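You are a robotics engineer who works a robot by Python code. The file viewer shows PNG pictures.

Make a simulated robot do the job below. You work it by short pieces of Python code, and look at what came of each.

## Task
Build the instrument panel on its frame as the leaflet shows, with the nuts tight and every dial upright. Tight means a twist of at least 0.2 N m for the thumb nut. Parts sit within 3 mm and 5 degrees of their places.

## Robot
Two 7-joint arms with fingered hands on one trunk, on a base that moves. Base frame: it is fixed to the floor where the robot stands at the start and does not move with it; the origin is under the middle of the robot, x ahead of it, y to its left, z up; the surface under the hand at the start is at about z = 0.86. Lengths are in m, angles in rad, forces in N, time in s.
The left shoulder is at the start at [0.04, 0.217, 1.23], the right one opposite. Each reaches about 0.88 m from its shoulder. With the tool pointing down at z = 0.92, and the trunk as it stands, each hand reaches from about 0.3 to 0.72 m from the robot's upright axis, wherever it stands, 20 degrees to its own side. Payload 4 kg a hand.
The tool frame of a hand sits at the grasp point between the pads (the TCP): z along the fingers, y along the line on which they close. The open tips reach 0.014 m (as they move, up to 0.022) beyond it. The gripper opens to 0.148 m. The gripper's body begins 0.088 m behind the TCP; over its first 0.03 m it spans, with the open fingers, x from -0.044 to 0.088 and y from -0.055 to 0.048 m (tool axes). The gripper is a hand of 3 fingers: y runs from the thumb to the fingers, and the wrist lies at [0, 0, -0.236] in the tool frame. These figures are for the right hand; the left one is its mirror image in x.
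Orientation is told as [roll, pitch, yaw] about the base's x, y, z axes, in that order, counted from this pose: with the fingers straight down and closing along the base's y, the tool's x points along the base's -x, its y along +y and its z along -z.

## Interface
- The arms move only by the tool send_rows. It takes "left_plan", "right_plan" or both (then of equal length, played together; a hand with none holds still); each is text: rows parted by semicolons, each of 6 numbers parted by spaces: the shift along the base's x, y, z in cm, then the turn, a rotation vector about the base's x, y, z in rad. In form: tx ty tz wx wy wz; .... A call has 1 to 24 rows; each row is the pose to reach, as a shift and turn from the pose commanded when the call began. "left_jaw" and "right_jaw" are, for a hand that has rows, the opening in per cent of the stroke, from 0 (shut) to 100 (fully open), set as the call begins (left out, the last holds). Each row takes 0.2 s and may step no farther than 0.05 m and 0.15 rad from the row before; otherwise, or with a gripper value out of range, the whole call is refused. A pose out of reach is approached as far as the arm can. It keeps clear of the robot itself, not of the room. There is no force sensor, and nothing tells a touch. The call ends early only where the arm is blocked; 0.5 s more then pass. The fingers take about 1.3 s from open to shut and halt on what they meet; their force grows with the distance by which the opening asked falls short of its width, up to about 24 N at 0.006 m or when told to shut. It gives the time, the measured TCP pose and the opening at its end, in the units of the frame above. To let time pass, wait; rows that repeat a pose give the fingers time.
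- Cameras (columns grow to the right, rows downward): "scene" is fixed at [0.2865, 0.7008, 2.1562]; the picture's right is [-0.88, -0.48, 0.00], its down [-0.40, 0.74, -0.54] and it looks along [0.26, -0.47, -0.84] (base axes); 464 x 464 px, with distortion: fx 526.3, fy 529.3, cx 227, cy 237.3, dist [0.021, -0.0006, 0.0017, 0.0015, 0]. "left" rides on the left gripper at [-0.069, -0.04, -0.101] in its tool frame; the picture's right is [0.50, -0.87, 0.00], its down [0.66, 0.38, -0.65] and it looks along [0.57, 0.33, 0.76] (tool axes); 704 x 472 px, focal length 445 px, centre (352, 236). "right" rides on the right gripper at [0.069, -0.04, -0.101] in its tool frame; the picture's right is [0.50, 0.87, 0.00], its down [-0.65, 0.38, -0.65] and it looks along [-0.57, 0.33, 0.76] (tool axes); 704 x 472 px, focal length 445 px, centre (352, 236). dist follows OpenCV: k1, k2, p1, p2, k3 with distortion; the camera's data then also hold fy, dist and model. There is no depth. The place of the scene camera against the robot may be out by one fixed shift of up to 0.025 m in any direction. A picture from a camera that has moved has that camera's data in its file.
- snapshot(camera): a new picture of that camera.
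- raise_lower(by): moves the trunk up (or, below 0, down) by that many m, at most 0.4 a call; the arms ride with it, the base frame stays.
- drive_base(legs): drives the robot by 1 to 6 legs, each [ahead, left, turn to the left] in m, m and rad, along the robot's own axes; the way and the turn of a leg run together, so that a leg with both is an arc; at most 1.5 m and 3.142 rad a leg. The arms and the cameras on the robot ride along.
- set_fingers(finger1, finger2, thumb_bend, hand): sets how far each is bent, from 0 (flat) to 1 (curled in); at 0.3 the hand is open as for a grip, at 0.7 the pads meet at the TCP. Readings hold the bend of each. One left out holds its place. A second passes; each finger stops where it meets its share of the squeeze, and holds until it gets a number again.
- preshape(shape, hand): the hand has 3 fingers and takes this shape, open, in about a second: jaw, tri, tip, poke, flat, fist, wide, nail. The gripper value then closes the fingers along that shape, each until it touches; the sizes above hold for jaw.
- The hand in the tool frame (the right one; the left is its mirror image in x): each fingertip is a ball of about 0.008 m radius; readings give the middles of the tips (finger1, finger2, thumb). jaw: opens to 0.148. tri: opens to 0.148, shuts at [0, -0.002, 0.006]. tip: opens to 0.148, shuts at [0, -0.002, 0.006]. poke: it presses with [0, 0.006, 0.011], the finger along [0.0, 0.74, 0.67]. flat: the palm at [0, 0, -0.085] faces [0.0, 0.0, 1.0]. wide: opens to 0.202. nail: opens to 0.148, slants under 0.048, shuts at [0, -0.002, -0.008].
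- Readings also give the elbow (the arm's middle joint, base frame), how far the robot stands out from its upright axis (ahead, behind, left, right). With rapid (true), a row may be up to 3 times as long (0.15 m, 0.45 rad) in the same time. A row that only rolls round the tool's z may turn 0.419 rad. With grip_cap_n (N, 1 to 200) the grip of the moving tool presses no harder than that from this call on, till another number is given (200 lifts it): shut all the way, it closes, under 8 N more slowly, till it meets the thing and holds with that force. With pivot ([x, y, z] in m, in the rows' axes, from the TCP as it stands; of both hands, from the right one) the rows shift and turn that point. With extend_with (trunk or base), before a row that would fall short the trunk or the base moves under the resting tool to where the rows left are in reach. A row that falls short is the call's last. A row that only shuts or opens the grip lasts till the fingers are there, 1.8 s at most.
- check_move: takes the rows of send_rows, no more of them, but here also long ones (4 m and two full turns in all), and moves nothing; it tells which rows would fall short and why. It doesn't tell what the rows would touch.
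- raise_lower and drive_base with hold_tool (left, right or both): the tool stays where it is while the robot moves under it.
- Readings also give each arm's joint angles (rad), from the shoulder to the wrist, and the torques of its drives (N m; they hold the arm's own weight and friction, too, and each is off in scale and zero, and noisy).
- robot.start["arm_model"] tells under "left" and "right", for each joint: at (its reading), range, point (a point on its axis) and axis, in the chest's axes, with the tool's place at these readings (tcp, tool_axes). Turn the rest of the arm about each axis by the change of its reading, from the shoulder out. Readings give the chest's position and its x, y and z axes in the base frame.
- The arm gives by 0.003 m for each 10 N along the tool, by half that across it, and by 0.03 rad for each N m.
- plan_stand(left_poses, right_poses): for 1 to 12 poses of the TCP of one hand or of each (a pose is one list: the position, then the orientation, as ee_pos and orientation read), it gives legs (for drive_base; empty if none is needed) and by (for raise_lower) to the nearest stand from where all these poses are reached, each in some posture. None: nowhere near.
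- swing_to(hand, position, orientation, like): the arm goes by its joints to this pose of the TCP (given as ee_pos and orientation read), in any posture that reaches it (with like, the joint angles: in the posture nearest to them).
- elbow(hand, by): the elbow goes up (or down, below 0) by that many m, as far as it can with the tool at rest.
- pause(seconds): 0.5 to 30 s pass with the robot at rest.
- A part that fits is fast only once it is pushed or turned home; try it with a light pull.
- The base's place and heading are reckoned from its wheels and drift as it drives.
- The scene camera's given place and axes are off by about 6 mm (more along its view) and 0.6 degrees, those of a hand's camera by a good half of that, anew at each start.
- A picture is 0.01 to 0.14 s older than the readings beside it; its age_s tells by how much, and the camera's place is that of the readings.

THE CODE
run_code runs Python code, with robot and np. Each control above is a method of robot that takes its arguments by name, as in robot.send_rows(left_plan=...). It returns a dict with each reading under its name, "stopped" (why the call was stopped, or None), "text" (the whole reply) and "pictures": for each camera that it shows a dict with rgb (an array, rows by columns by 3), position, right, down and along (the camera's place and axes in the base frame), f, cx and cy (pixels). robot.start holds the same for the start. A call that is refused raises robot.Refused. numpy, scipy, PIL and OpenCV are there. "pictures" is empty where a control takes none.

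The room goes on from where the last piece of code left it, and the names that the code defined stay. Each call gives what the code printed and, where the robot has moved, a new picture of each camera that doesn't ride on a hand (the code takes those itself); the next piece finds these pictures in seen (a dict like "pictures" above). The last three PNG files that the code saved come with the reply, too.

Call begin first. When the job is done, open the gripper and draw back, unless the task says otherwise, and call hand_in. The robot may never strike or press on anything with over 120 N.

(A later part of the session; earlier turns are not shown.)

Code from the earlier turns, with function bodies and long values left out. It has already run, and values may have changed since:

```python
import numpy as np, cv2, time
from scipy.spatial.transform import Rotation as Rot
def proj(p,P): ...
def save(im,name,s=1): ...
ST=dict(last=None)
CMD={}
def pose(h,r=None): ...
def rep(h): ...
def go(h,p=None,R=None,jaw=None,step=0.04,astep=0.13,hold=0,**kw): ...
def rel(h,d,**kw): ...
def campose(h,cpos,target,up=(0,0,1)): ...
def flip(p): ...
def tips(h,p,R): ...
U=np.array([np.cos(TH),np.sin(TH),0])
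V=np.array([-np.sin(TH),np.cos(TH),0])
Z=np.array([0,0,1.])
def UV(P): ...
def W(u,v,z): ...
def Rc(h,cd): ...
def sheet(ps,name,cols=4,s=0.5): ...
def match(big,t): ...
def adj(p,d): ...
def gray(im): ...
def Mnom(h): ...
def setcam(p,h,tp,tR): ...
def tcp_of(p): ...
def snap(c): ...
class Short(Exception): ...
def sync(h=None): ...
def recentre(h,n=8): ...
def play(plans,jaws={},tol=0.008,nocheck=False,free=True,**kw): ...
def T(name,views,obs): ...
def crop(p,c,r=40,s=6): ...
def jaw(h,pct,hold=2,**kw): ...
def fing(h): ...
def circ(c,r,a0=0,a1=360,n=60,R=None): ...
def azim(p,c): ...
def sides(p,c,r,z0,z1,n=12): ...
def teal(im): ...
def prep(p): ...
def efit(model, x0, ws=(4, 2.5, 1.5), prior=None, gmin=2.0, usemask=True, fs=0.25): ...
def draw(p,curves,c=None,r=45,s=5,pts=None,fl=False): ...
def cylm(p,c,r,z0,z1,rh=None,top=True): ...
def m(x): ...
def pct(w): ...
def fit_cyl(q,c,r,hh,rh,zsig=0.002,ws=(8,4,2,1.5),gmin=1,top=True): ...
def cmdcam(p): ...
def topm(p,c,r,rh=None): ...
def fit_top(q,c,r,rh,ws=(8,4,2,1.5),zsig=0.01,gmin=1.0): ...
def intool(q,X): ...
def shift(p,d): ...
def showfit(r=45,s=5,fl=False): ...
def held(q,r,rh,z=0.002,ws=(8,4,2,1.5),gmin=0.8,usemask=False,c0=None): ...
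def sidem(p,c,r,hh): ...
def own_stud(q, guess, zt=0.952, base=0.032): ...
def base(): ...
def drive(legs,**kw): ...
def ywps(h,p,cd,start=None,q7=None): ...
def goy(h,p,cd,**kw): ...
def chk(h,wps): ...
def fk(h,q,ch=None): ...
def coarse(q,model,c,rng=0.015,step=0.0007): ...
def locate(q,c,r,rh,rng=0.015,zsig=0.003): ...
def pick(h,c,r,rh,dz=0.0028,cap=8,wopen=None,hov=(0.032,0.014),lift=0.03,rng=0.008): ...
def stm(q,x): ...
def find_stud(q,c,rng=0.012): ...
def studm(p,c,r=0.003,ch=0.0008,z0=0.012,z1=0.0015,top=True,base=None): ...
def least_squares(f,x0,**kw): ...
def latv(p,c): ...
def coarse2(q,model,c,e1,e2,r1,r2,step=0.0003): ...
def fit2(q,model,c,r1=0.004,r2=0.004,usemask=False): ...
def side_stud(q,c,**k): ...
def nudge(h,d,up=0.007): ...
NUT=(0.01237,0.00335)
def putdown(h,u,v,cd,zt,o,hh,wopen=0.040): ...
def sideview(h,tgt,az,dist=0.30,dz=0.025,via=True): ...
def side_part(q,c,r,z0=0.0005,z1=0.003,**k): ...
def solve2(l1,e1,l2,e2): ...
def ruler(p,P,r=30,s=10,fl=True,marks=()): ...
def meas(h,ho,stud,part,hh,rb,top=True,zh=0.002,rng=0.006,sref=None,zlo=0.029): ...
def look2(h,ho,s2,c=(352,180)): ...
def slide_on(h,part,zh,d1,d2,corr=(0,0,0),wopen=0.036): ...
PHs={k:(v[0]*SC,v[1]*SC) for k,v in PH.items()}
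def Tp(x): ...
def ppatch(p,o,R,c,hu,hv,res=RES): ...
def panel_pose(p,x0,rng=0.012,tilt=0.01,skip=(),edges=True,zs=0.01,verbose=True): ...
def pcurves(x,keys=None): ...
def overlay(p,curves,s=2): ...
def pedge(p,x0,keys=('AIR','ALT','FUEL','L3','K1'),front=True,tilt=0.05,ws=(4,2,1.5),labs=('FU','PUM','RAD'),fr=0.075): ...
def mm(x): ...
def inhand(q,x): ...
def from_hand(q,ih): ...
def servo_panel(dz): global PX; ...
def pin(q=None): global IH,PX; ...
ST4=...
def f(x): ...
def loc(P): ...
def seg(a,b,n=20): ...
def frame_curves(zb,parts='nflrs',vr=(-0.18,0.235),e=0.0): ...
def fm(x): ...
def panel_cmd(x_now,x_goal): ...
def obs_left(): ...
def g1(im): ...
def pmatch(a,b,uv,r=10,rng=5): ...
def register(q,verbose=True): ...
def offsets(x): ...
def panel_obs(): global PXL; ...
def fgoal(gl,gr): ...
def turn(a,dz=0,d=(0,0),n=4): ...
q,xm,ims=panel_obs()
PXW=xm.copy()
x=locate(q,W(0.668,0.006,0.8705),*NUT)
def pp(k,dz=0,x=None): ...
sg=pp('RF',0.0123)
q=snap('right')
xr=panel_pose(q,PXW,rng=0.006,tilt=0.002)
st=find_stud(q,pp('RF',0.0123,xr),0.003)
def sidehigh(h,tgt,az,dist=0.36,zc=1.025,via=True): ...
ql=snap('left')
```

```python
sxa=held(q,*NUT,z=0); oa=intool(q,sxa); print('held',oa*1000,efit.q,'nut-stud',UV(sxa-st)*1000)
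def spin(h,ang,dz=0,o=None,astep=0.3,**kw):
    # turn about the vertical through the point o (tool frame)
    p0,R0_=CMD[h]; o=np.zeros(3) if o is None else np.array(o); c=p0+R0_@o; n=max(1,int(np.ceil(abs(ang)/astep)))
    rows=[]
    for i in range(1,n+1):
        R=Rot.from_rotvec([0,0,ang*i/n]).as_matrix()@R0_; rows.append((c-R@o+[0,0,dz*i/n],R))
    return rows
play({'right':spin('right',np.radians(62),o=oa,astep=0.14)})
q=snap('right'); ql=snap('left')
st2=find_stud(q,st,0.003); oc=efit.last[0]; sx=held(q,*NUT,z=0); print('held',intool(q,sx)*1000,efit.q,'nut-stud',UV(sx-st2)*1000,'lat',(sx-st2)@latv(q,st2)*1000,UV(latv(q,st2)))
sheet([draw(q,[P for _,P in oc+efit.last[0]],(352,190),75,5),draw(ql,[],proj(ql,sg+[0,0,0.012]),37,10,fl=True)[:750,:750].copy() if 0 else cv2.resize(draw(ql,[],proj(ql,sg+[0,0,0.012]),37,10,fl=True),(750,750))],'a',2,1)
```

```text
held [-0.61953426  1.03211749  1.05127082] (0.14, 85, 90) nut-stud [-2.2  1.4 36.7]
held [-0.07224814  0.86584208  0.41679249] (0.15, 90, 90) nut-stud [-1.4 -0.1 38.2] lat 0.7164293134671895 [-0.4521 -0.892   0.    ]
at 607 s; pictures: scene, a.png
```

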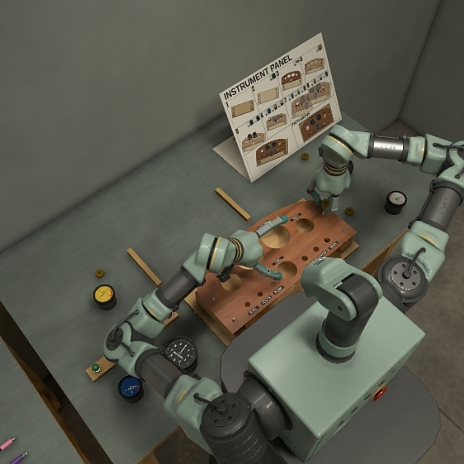

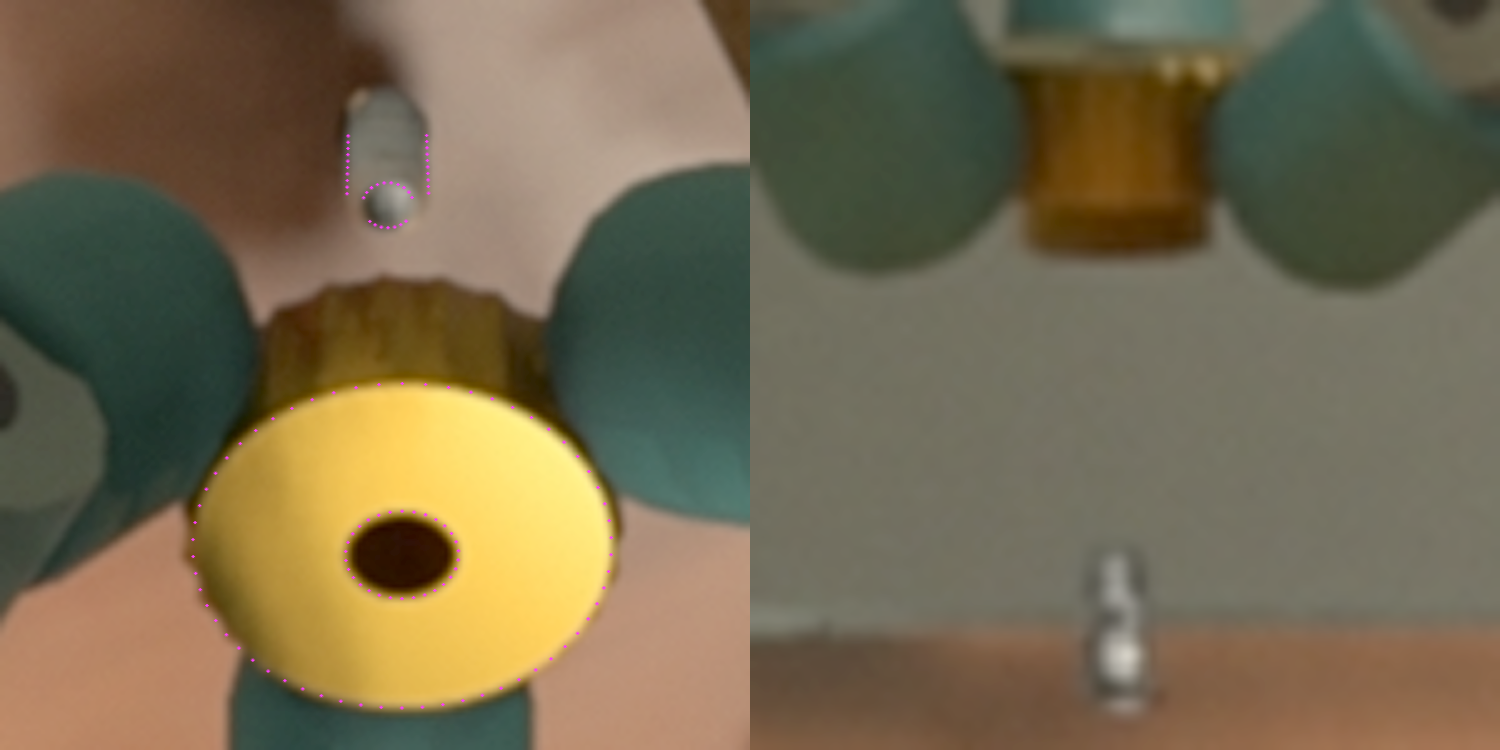

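```python
NUT=(0.01217,0.0033); NH=0.015
nudge('right',W(0.00025,0.0007,-0.021))
q=snap('right'); ql=snap('left'); sx=held(q,*NUT,z=-0.001); print('held',intool(q,sx)*1000,efit.q)
sheet([draw(q,[P for _,P in efit.last[0]],(352,190),75,5),cv2.resize(draw(ql,[],proj(ql,sg),25,15,fl=True),(750,750))],'a',2,1)
print(ST['last']['right_joint torques'])
```

```text
held [ 1.09882328  0.16195081 -1.24670819] (0.15, 92, 90)
[10.17, -2.14, 8.77, -1.51, -0.07, -0.24, 0.12]
at 609 s; pictures: scene, a.png
```

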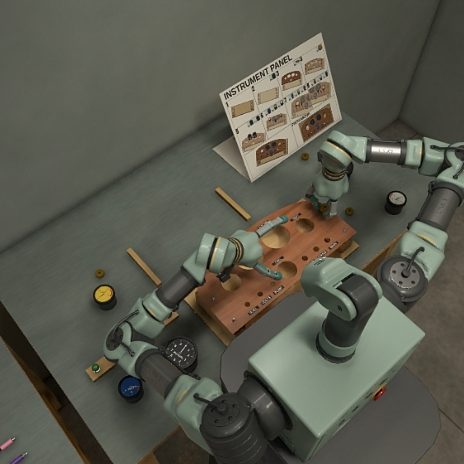

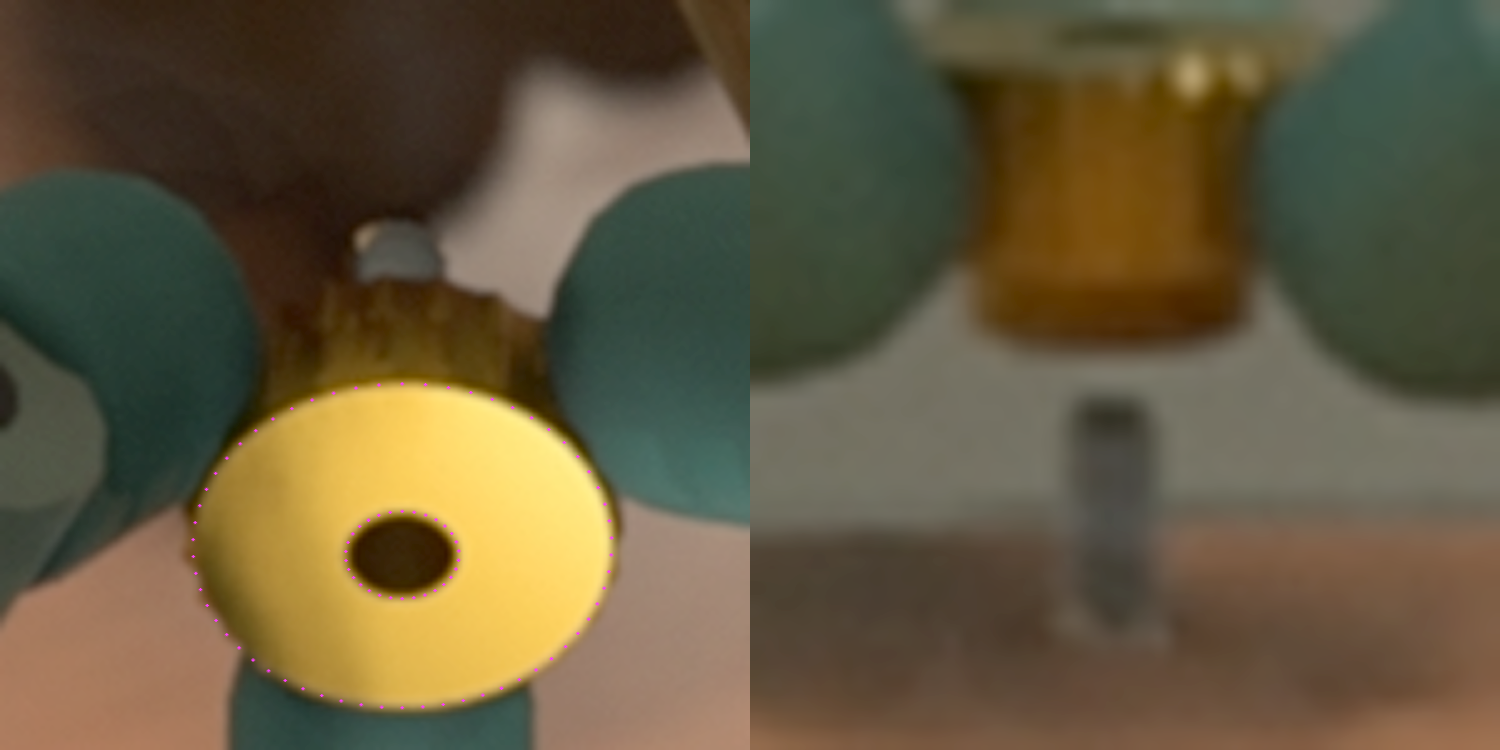

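```python
ims=[]
def nutstate(h,ho,tg,show=True):
    q=snap(h); sx=held(q,*NUT,z=-0.001); print('held',(intool(q,sx)*1000).round(2),'nut z',round(sx[2],4),'tcp z',round(tcp_of(q)[0][2],4),'cmd',round(CMD[h][0][2],4),'tq',ST['last'][h+'_joint torques'],'q7',ST['last'][h+'_joint angles'][6])
    if ho: ql=snap(ho); return draw(ql,[],proj(ql,tg),25,10,fl=True)
for dz in (-0.0045,-0.0015,-0.0015):
    rel('right',[0,0,dz],step=0.0015,free=False); ims.append(nutstate('right','left',sg))
sheet(ims,'a',3,1)
```

```text
held [ 1.1   0.19 -1.22] nut z 0.9688 tcp z 0.9675 cmd 0.968 tq [9.78, -1.94, 8.81, -1.06, -0.11, -0.22, 0.06] q7 -0.394
held [ 1.06  0.2  -1.18] nut z 0.9665 tcp z 0.9653 cmd 0.9665 tq [9.75, -2.47, 8.68, -1.66, -0.11, -0.23, 0.1] q7 -0.393
held [ 1.09  0.18 -1.21] nut z 0.9663 tcp z 0.965 cmd 0.965 tq [9.86, -2.12, 8.81, -1.21, -0.11, -0.23, 0.11] q7 -0.391
at 611 s; pictures: scene, a.png
```

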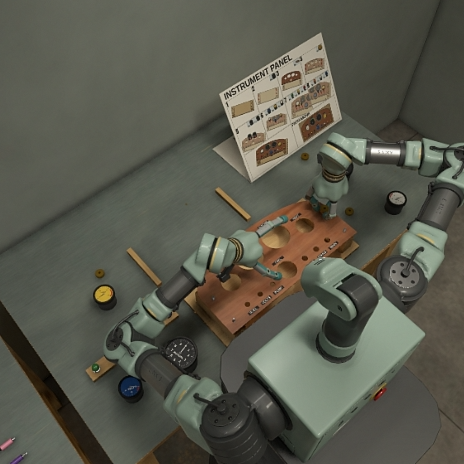

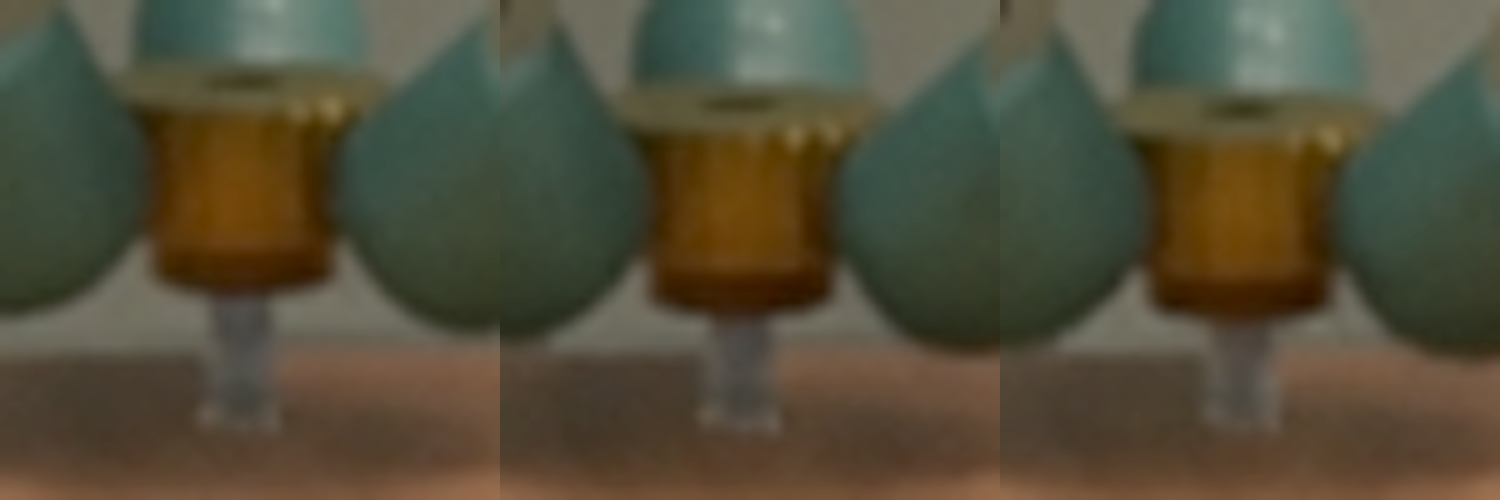

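```python
ims=[]
for dz in (-0.001,-0.001):
    rel('right',[0,0,dz],step=0.001,free=False); ims.append(nutstate('right','left',sg))
sheet(ims,'a',3,1)
```

```text
held [ 1.12  0.15 -1.28] nut z 0.9645 tcp z 0.9632 cmd 0.964 tq [9.68, -2.96, 8.59, -1.56, -0.02, -0.23, 0.03] q7 -0.389
held [ 1.14  0.14 -1.3 ] nut z 0.9641 tcp z 0.9628 cmd 0.963 tq [9.93, -2.39, 8.58, -1.26, -0.1, -0.23, 0.12] q7 -0.389
at 612 s; pictures: scene, a.png
```

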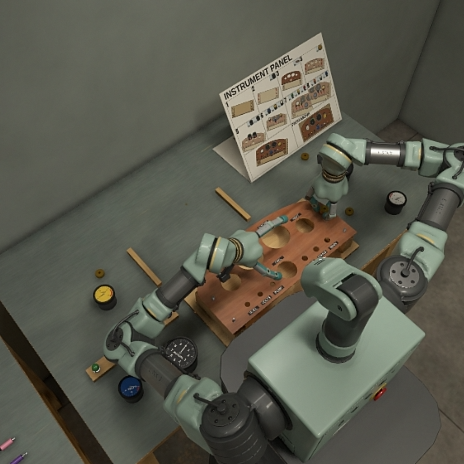

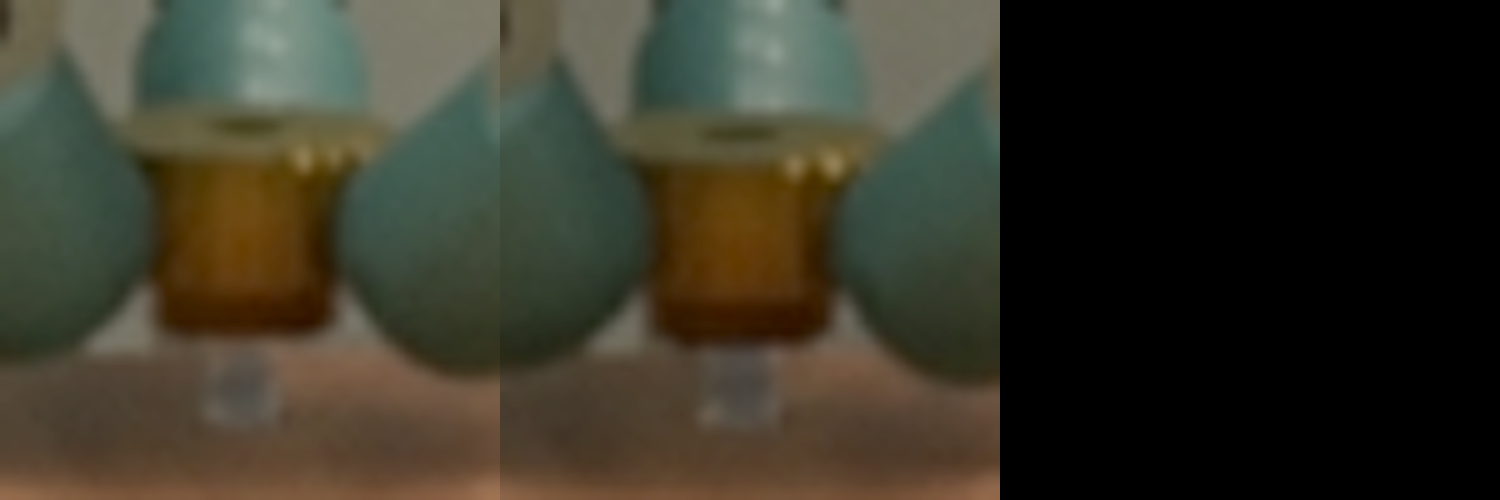

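```python
jaw('right',pct(0.040),hold=3); rel('right',[0,0,0.012],step=0.004)
def nut_on(h,k,ho=None,zs=0.017,x0=None):
    q=snap(h); c=pp(k,zs) if x0 is None else x0; c=coarse2(q,lambda x: topm(q,x,*NUT),c,latv(q,c),Z,0.004,0.009,0.0005); sx=fit_top(q,c,*NUT,ws=(3,2,1.5)); return q,sx
q,sx=nut_on('right','RF'); print(UV(sx),efit.q,UV(sx-tcp_of(q)[0])); a=showfit(75,5)[0]
ql=snap('left'); sheet([a,cv2.resize(draw(ql,[],proj(ql,sg),25,15,fl=True),(750,750))],'a',2,1)
```

```text
[0.5033 0.0034 0.9623] (0.13, 93, 90) [ 0.0011 -0.0017 -0.0117]
at 615 s; pictures: scene, a.png
```

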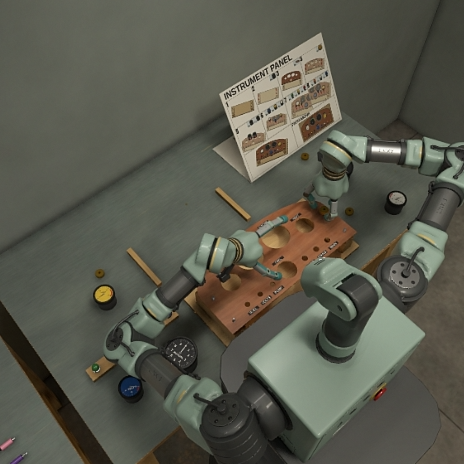

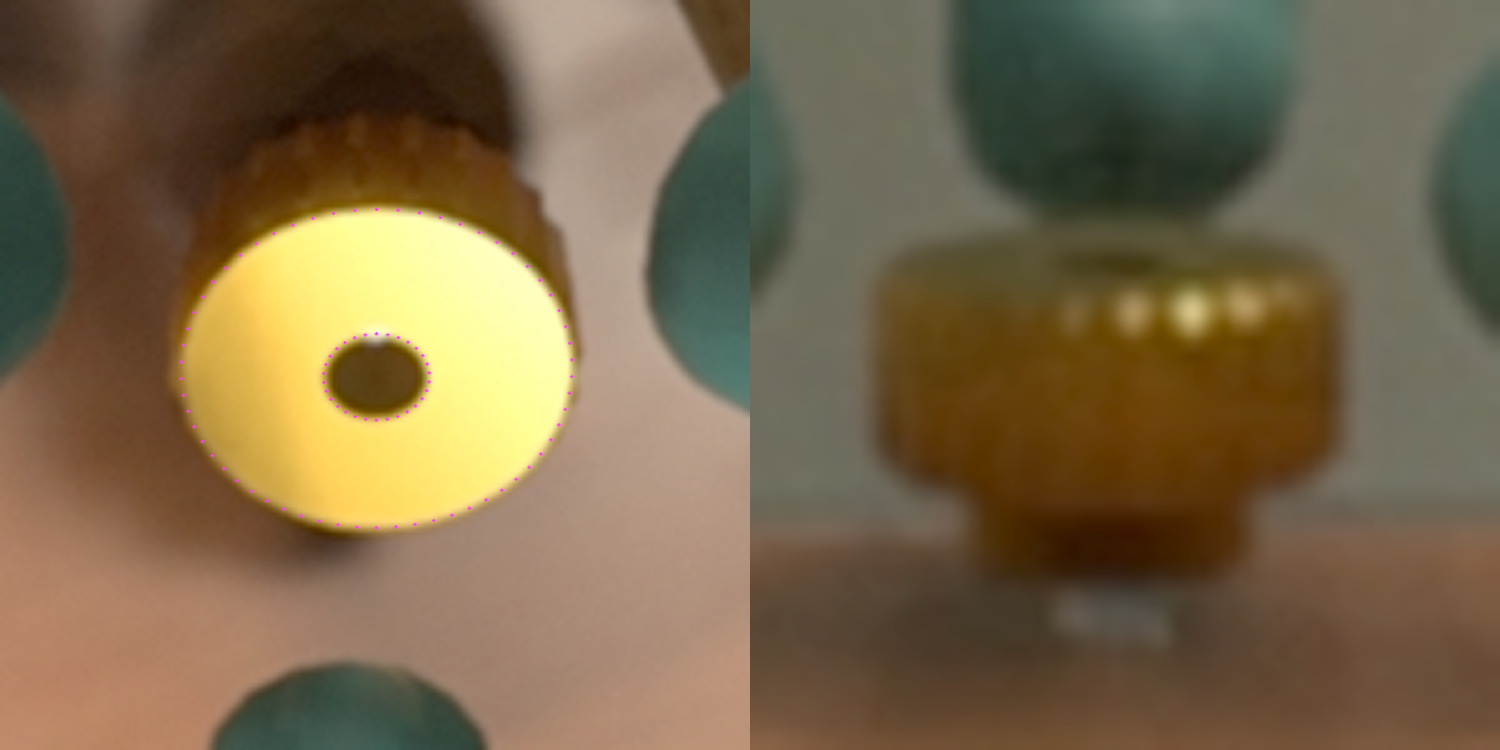

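```python
def q7(h): return ST['last'][h+'_joint angles'][6]
SG={'left':1,'right':-1}
def windback(h,lim=2.75,**kw):
    # anticlockwise until the wrist roll is near its end
    ang=(lim-SG[h]*q7(h)); play({h:spin(h,ang,astep=0.4)},**kw); return ang
def stroke(h,sx0,cap=10,ang=5.5,dz=-0.001,grip=0.001,verbose=True):
    windback(h)
    q=snap(h); sx=locate(q,sx0,*NUT,rng=0.004,zsig=0.002); d=sx-tcp_of(q)[0]; assert np.hypot(*d[:2])<0.005 and coarse.s>0.08,(d,coarse.s)
    rel(h,[d[0],d[1],d[2]+grip],step=0.004); t0=ST['last'][h+'_joint torques'][6]
    jaw(h,0,hold=2,grip_cap_n=cap); w=ST['last'][h+'_width']
    q=snap(h); o=intool(q,held(q,*NUT,z=grip))
    play({h:spin(h,-ang,dz=dz,o=[o[0]*0.5,o[1]*0.5,0],astep=0.25)},free=False)
    q=snap(h); s2=held(q,*NUT,z=grip); print('nut',UV(sx),'w',w,'held',(o*1000).round(1),'->',(intool(q,s2)*1000).round(1),'z',round(s2[2],4),'tq',t0,ST['last'][h+'_joint torques'][6],'q7',q7(h))
    return s2
def letgo(h,up=0.012):
    jaw(h,pct(0.040),hold=2); rel(h,[0,0,up],step=0.006)
s2=stroke('right',sx); letgo('right')
ql=snap('left'); save(draw(ql,[],proj(ql,sg),25,15,fl=True),'a')
```

```text
Traceback (most recent call last):
  File "code104", line 18, in <module>
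    s2=stroke('right',sx); letgo('right')
  File "code104", line 13, in stroke
    play({h:spin(h,-ang,dz=dz,o=[o[0]*0.5,o[1]*0.5,0],astep=0.25)},free=False)
    ~~~~^^^^^^^^^^^^^^^^^^^^^^^^^^^^^^^^^^^^^^^^^^^^^^^^^^^^^^^^^^^^^^^^^^^^^^
  File "code25", line 16, in play
    if not t.startswith('every row is in reach'): raise Short(t)
                                                  ^^^^^^^^^^^^^^
Short: right hand would fall short: row 13, 14, 15, 16, 17, 18, 19, 20, 21, 22 (row 13: joint 3, 7 at its end (1 is at the shoulder); short by 0.002 m and 2.601 rad; another posture of the arm reaches the last pose; with extend_with the robot looks for a place from which the rows are in reach)
right fingertips at the last pose, as now bent (base frame): [[0.478, -0.16, 0.954], [0.482, -0.192, 0.954], [0.453, -0.182, 0.954]]
at 620 s; pictures: scene
```

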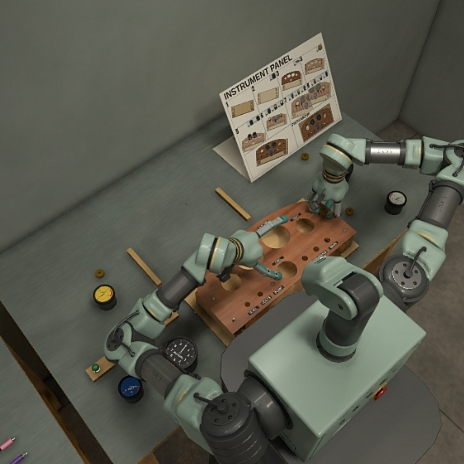

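```python
def fmt(h,rows):
    p0,Ra=CMD[h]; out=[]; prev=np.zeros(3)
    for p,R in rows:
        rv=Rot.from_matrix(R@Ra.T).as_rotvec(); a=np.linalg.norm(rv)
        if a>1e-6:
            alt=rv/a*(a-2*np.pi)
            if np.linalg.norm(alt-prev)<np.linalg.norm(rv-prev): rv=alt
        prev=rv; out.append(' '.join('%.4f'%v for v in np.r_[(p-p0)*100,rv]))
    return '; '.join(out)
h='right'; fing(h); q=snap(h); o=intool(q,held(q,*NUT,z=0.001)); print(o*1000,q7(h),ST['last'][h+'_joint torques'])
play({h:spin(h,-5.5,dz=-0.001,o=[o[0]*0.5,o[1]*0.5,0],astep=0.25)},free=False)
q=snap(h); s2=held(q,*NUT,z=0.001); print((intool(q,s2)*1000).round(1),'z',round(s2[2],4),ST['last'][h+'_joint torques'],q7(h)); fing(h)
letgo('right')
ql=snap('left'); save(draw(ql,[],proj(ql,sg),25,15,fl=True),'a')
```

```text
right jaw w 0.0227 bend [0.64, 0.65, 0.64] tips [[17.0, 10.3, 5.0], [-15.4, 8.0, 5.7], [0.2, -17.9, 4.9]] r [19.9 17.4 17.9]
[ 0.48844753  0.26563326 -0.45687397] -2.716 [10.7, -4.12, 9.38, -1.42, 0.07, -0.3, 0.07]
[-0.2  0.9 -0.3] z 0.9588 [9.94, 2.62, 9.23, -0.83, 0.27, 0.0, 0.14] 2.721
right jaw w 0.0226 bend [0.64, 0.65, 0.64] tips [[17.0, 10.3, 5.0], [-15.4, 8.0, 5.7], [0.2, -17.2, 5.9]] r [19.9 17.4 17.2]
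at 627 s; pictures: scene, a.png
```

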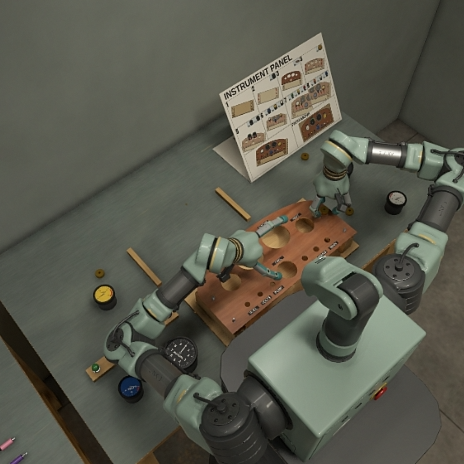

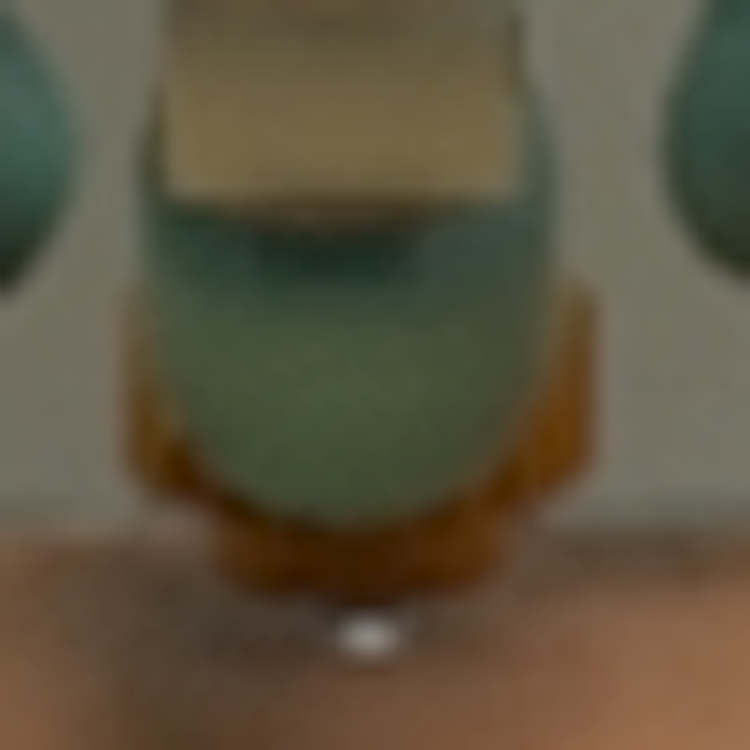

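```python
def stroke(h,sx0,ho=None,cap=10,ang=5.4,dz=-0.0009,grip=0.0015,tg=None):
    windback(h,2.7)
    im=None
    if ho: ql=snap(ho); im=draw(ql,[],proj(ql,tg),25,10,fl=True)
    q=snap(h); sx=locate(q,sx0,*NUT,rng=0.004,zsig=0.002); d=sx-tcp_of(q)[0]; assert np.hypot(*d[:2])<0.005 and coarse.s>0.08,(d,coarse.s)
    rel(h,[d[0],d[1],d[2]+grip],step=0.004); t0=ST['last'][h+'_joint torques']
    jaw(h,0,hold=2,grip_cap_n=cap); w=ST['last'][h+'_width']
    q=snap(h); o=intool(q,held(q,*NUT,z=grip))
    play({h:spin(h,-ang,dz=dz,astep=0.25)},free=False)
    q=snap(h); s2=held(q,*NUT,z=grip); print('nut',UV(sx),'w',w,'held',(o*1000).round(1),'->',(intool(q,s2)*1000).round(1),'z',round(s2[2],4),'tq',t0,ST['last'][h+'_joint torques'],'q7',q7(h))
    return sx,im
ims=[]; sx=np.r_[sx[:2],0.960]
for i in range(2):
    sx,im=stroke('right',sx,'left',tg=sg); ims.append(im); letgo('right'); sx[2]-=0.0009
windback('right',2.7); ql=snap('left'); ims.append(draw(ql,[],proj(ql,sg),25,10,fl=True))
sheet(ims,'a',3,1)
```

```text
nut [0.5044 0.002  0.9603] w 0.0208 held [ 1.1 -0.3  2.2] -> [0.7 0.6 2.7] z 0.9572 tq [9.62, -1.68, 8.49, -1.62, -0.03, -0.22, 0.12] [9.47, 5.03, 8.56, -1.12, 0.32, 0.67, 0.13] q7 2.698
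nut [0.5028 0.0015 0.9577] w 0.0206 held [ 0.4 -0.2  1. ] -> [0.2 0.7 1.2] z 0.9573 tq [9.93, -0.76, 8.4, -1.41, -0.01, -0.14, 0.1] [9.36, 5.53, 8.37, -0.97, 0.14, 0.32, 0.14] q7 2.705
at 658 s; pictures: scene, a.png
```

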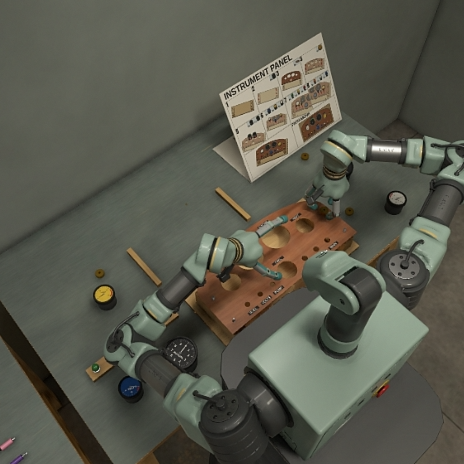

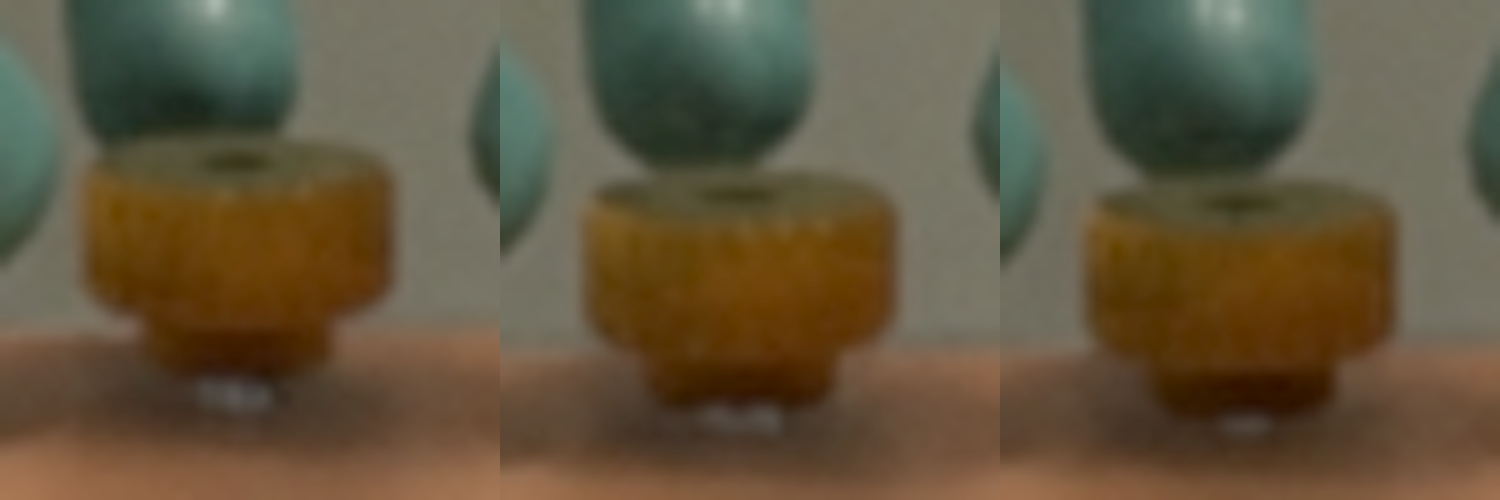

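```python
def regrip(h,sx0,cap=10,grip=0.0015,lim=2.7):
    if SG[h]*q7(h)<lim-0.2: windback(h,lim)
    q=snap(h); sx=locate(q,sx0,*NUT,rng=0.004,zsig=0.002); d=sx-tcp_of(q)[0]; assert np.hypot(*d[:2])<0.005 and coarse.s>0.08,(d,coarse.s)
    rel(h,[d[0],d[1],d[2]+grip],step=0.004); jaw(h,0,hold=2,grip_cap_n=cap); print('nut',UV(sx),'w',ST['last'][h+'_width'],'tq',ST['last'][h+'_joint torques'][6]); return sx
def segs(h,n,a=0.6,stop=0.3,t0=0.1,astep=0.2):
    out=[]
    for i in range(n):
        if SG[h]*q7(h)-a<-2.85: break
        play({h:spin(h,-a,dz=-0.001*a/6.28,astep=astep)},free=False); t=ST['last'][h+'_joint torques'][6]
        ea=Rot.from_matrix(pose(h)[1]@CMD[h][1].T).as_rotvec()[2]; out.append((round(q7(h),2),t,round(ea*1000),ST['last'][h+'_width']))
        if abs(t-t0)>stop: break
    print(out); return out
sx=regrip('right',sx); segs('right',9)
```

```text
nut [0.503  0.0021 0.9567] w 0.019 tq 0.05
[(-2.0, 0.14, -1, 0.0189), (-1.4, 0.17, -5, 0.0183), (-0.8, 0.07, -6, 0.0182), (-0.22, 0.12, -5, 0.0183), (0.37, 0.16, -4, 0.0185), (0.96, 0.12, -1, 0.0186), (1.55, 0.12, -2, 0.0184), (2.13, 0.11, 0, 0.0183), (2.72, 0.15, -4, 0.0183)]
at 672 s; pictures: scene
```

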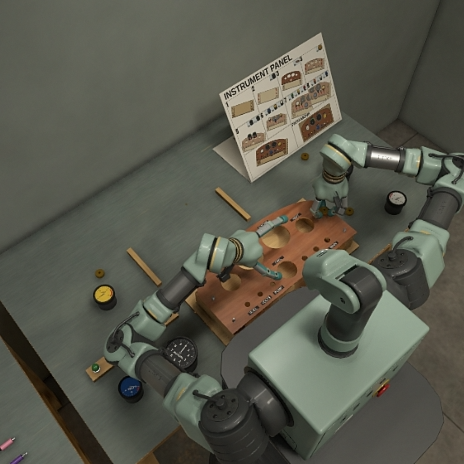

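```python
letgo('right'); windback('right',2.7); ql=snap('left'); ims=[draw(ql,[],proj(ql,sg),25,10,fl=True)]
sx=regrip('right',sx-[0,0,0.0007]); segs('right',9); base()
q=snap('right'); ims.append(cv2.resize(crop(q,(352,200),75,4),(500,500))); sheet(ims,'a',2,1)
```

```text
nut [0.504  0.0016 0.9565] w 0.022 tq 0.03
[(-1.99, 0.13, -3, 0.0214), (-1.41, 0.15, -2, 0.0216), (-0.81, 0.15, -2, 0.0215), (-0.23, 0.2, 0, 0.0205), (0.35, 0.21, 2, 0.0204), (0.95, 0.29, 4, 0.0209), (1.53, 0.34, 1, 0.0202), (2.11, 0.19, 2, 0.0204), (2.68, 0.19, 6, 0.0198)]
base u,v,head [0.1253 0.4045] 0.9 trunk [-0.418, 0.087] [0.452, 0.276, 0.325, 0.64]
at 692 s; pictures: scene, a.png
```

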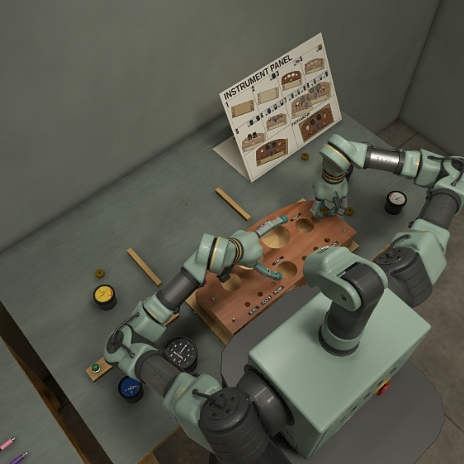

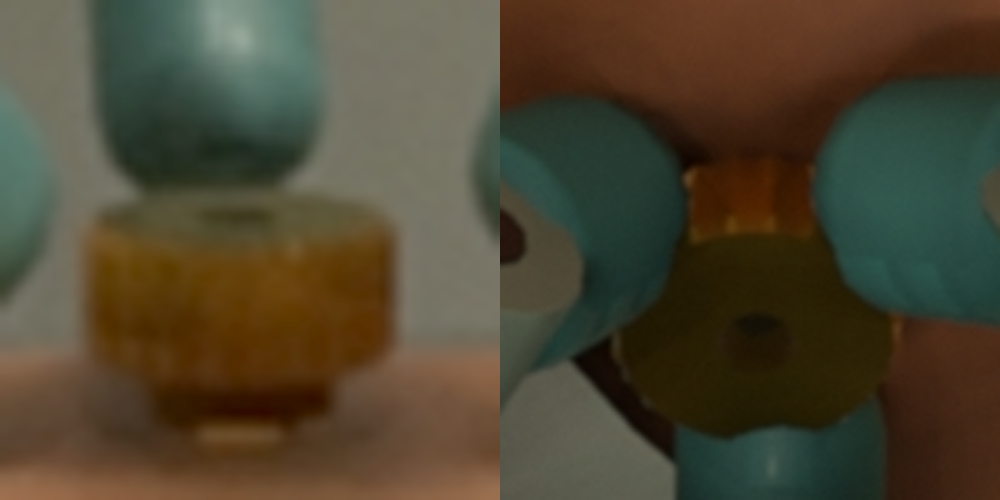

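```python
letgo('right'); sx=regrip('right',sx,cap=24,grip=0.001,lim=1.5); fing('right')
segs('right',10,a=0.15,stop=0.42,t0=0.13,astep=0.075); fing('right')
q=snap('right'); save(crop(q,(352,200),75,4),'a')
```

```text
nut [0.503  0.0038 0.9577] w 0.0211 tq -0.08
right jaw w 0.0211 bend [0.65, 0.65, 0.64] tips [[15.0, 9.8, 4.8], [-16.2, 7.7, 6.2], [-0.2, -17.0, 5.5]] r [17.9 17.9 17. ]
[(-1.23, 0.09, 1, 0.0209), (-1.07, 0.34, 0, 0.0205), (-0.93, 0.47, 7, 0.0205), (-0.79, 0.51, 11, 0.0205), (-0.64, 0.45, 12, 0.0205), (-0.49, 0.56, 8, 0.0206)]
right jaw w 0.0206 bend [0.65, 0.65, 0.64] tips [[14.9, 8.8, 4.9], [-14.5, 8.2, 6.0], [-0.2, -17.0, 5.5]] r [17.3 16.7 17. ]
at 706 s; pictures: scene, a.png
```

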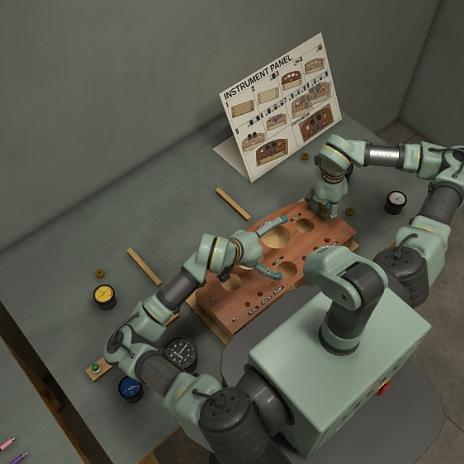

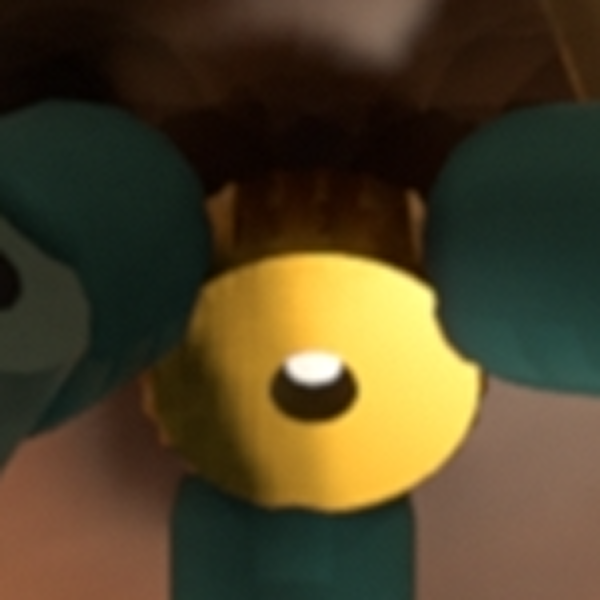

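```python
letgo('right',0.03); go('right',CMD['right'][0]*[1,1,0]+[0,0,1.02],step=0.02)
goy('right',W(0.488,-0.108,1.02),30,jaw=pct(0.042)); go('right',W(0.488,-0.108,0.925),step=0.015)
q=snap('right'); x=locate(q,W(0.488,-0.108,0.874),*NUT); print(UV(x),coarse.s)
o=pick('right',[x[0],x[1],0.874],*NUT,dz=0.002,cap=10)
go('right',CMD['right'][0]*[1,1,0]+[0,0,1.02],step=0.025)
def nut_hover(h,k,cd,cdp):
    sg=pp(k,0.0123)
    goy(h,sg+[0,0,0.06],cdp,step=0.03); go(h,sg+[0,0,0.037],step=0.01)
    q=snap(h); xr=panel_pose(q,PXW,rng=0.006,tilt=0.002); st=find_stud(q,pp(k,0.0123,xr),0.002); print('stud',UV(st),UV(pp(k,0.0123,xr)),efit.q)
    sx=held(q,*NUT,z=0); oa=intool(q,sx); print('held',(oa*1000).round(2),efit.q,'nut-stud',UV(sx-st)*1000)
    play({h:spin(h,np.radians(cd-cdp),o=oa,astep=0.14)})
    q=snap(h); st2=find_stud(q,st,0.002); oc=efit.last[0]; sx=held(q,*NUT,z=0); d=sx-st2-[0,0,0.016]
    print('held',(intool(q,sx)*1000).round(2),efit.q,'nut-stud',UV(d)*1000,'lat',round(d@latv(q,st2)*1000,2),UV(latv(q,st2)))
    return sg,d,draw(q,[P for _,P in oc+efit.last[0]],(352,190),75,5)
sg,d,a=nut_hover('right','RN',-35,-90)
ql=snap('left'); sheet([a,cv2.resize(draw(ql,[],proj(ql,sg+[0,0,0.012]),37,10,fl=True),(750,750))],'b',2,1)
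```

```text
[ 0.4874 -0.1059  0.8759] 0.248
obj [ 0.4872 -0.1052  0.8753] rel [  0.6   0.8 -29.4] (0.13, 93, 90) 0.248
obj [ 0.4865 -0.1058  0.8757] rel [ -0.4   0.8 -13.6] (0.15, 93, 90) 0.245
right jaw w 0.0226 bend [0.64, 0.65, 0.64] tips [[17.9, 9.0, 4.2], [-15.7, 8.1, 4.5], [-0.7, -17.4, 4.6]] r [20.  17.7 17.4]
held [ 1.03 -0.12  0.02] (0.25, 93, 90)
right jaw w 0.0226 bend [0.64, 0.65, 0.64] tips [[17.9, 9.0, 4.2], [-15.7, 8.1, 4.5], [-0.7, -17.4, 4.6]] r [20.  17.7 17.4]
few labels ['FU']
stud [0.4231 0.0006 0.9565] [0.4221 0.002  0.9565] (0.13, 39, 37)
held [-0.58  1.05  2.66] (0.23, 85, 90) nut-stud [-2.   2.8 33.8]
held [0.51 0.61 1.43] (0.19, 93, 90) nut-stud [-3.4  0.6 18.1] lat 1.39 [-0.5664 -0.8241  0.    ]
at 730 s; pictures: scene, a.png, b.png
```

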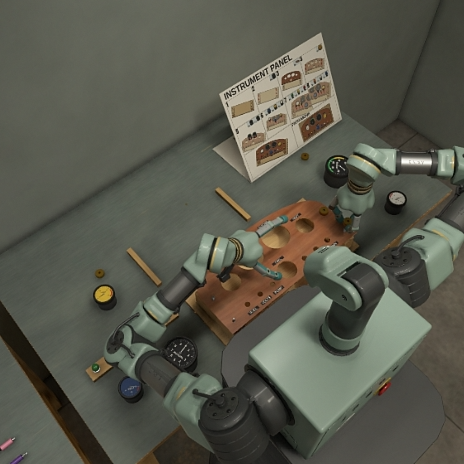

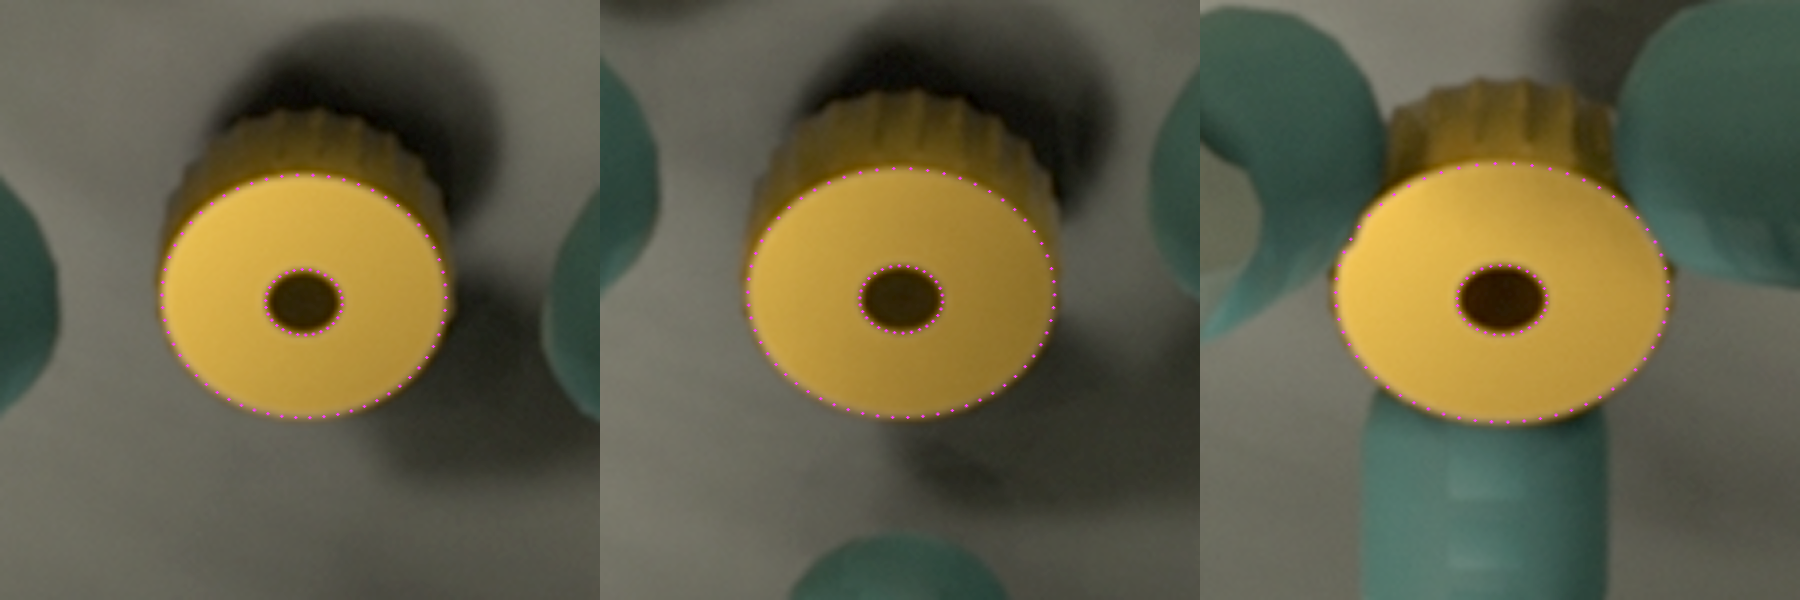

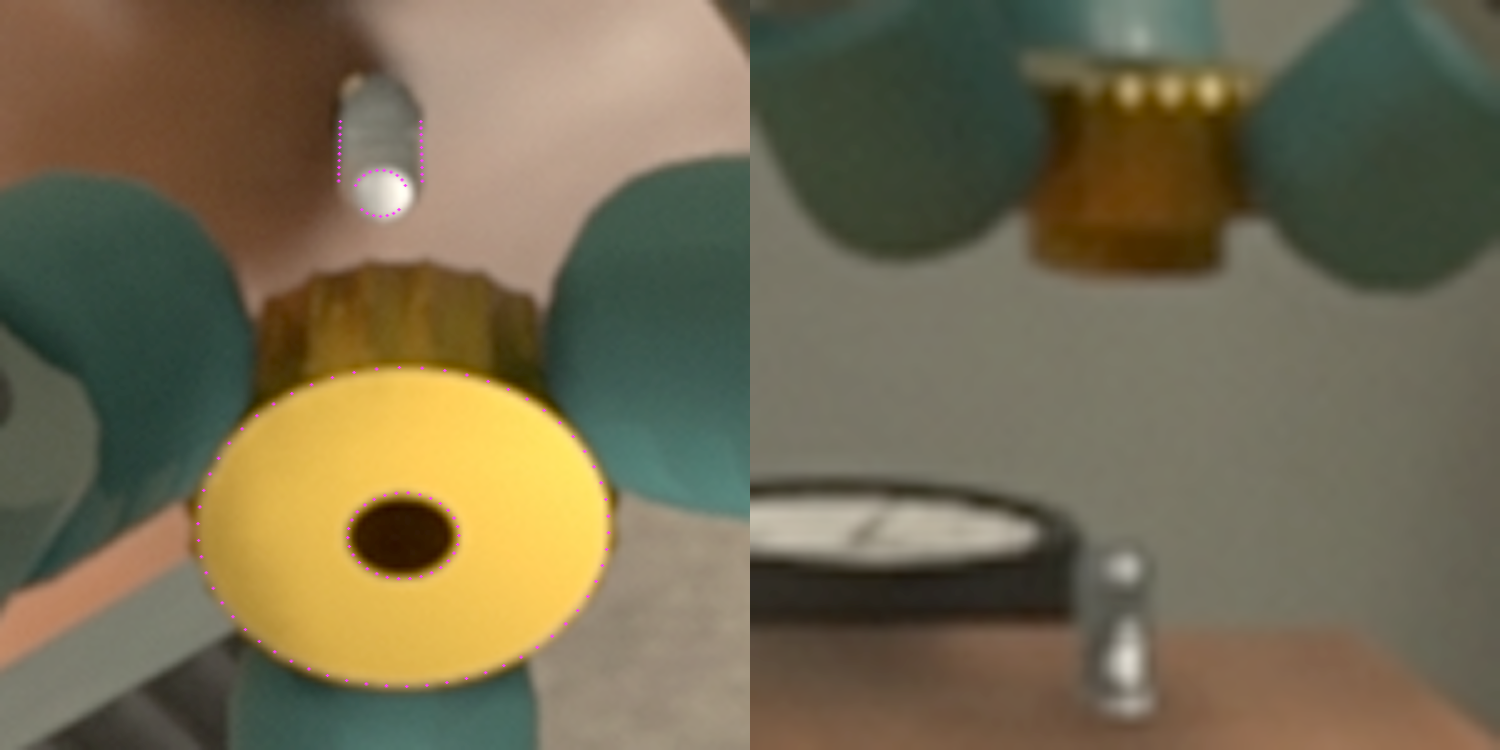

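```python
def check3(h,ho,sg):
    q=snap(h); ql=snap(ho); sx=held(q,*NUT,z=0); print('held',(intool(q,sx)*1000).round(2),efit.q)
    ax=seg(sx,sx-[0,0,0.036],19)
    sheet([draw(q,[P for _,P in efit.last[0]]+[ax],(352,190),75,5),cv2.resize(draw(ql,[],proj(ql,sg),25,15,fl=True),(750,750))],'a',2,1)
nudge('right',W(0.0008,0.00115,-0.020)); check3('right','left',sg)
```

```text
held [0.45 0.64 1.51] (0.22, 93, 90)
at 732 s; pictures: scene, a.png
```

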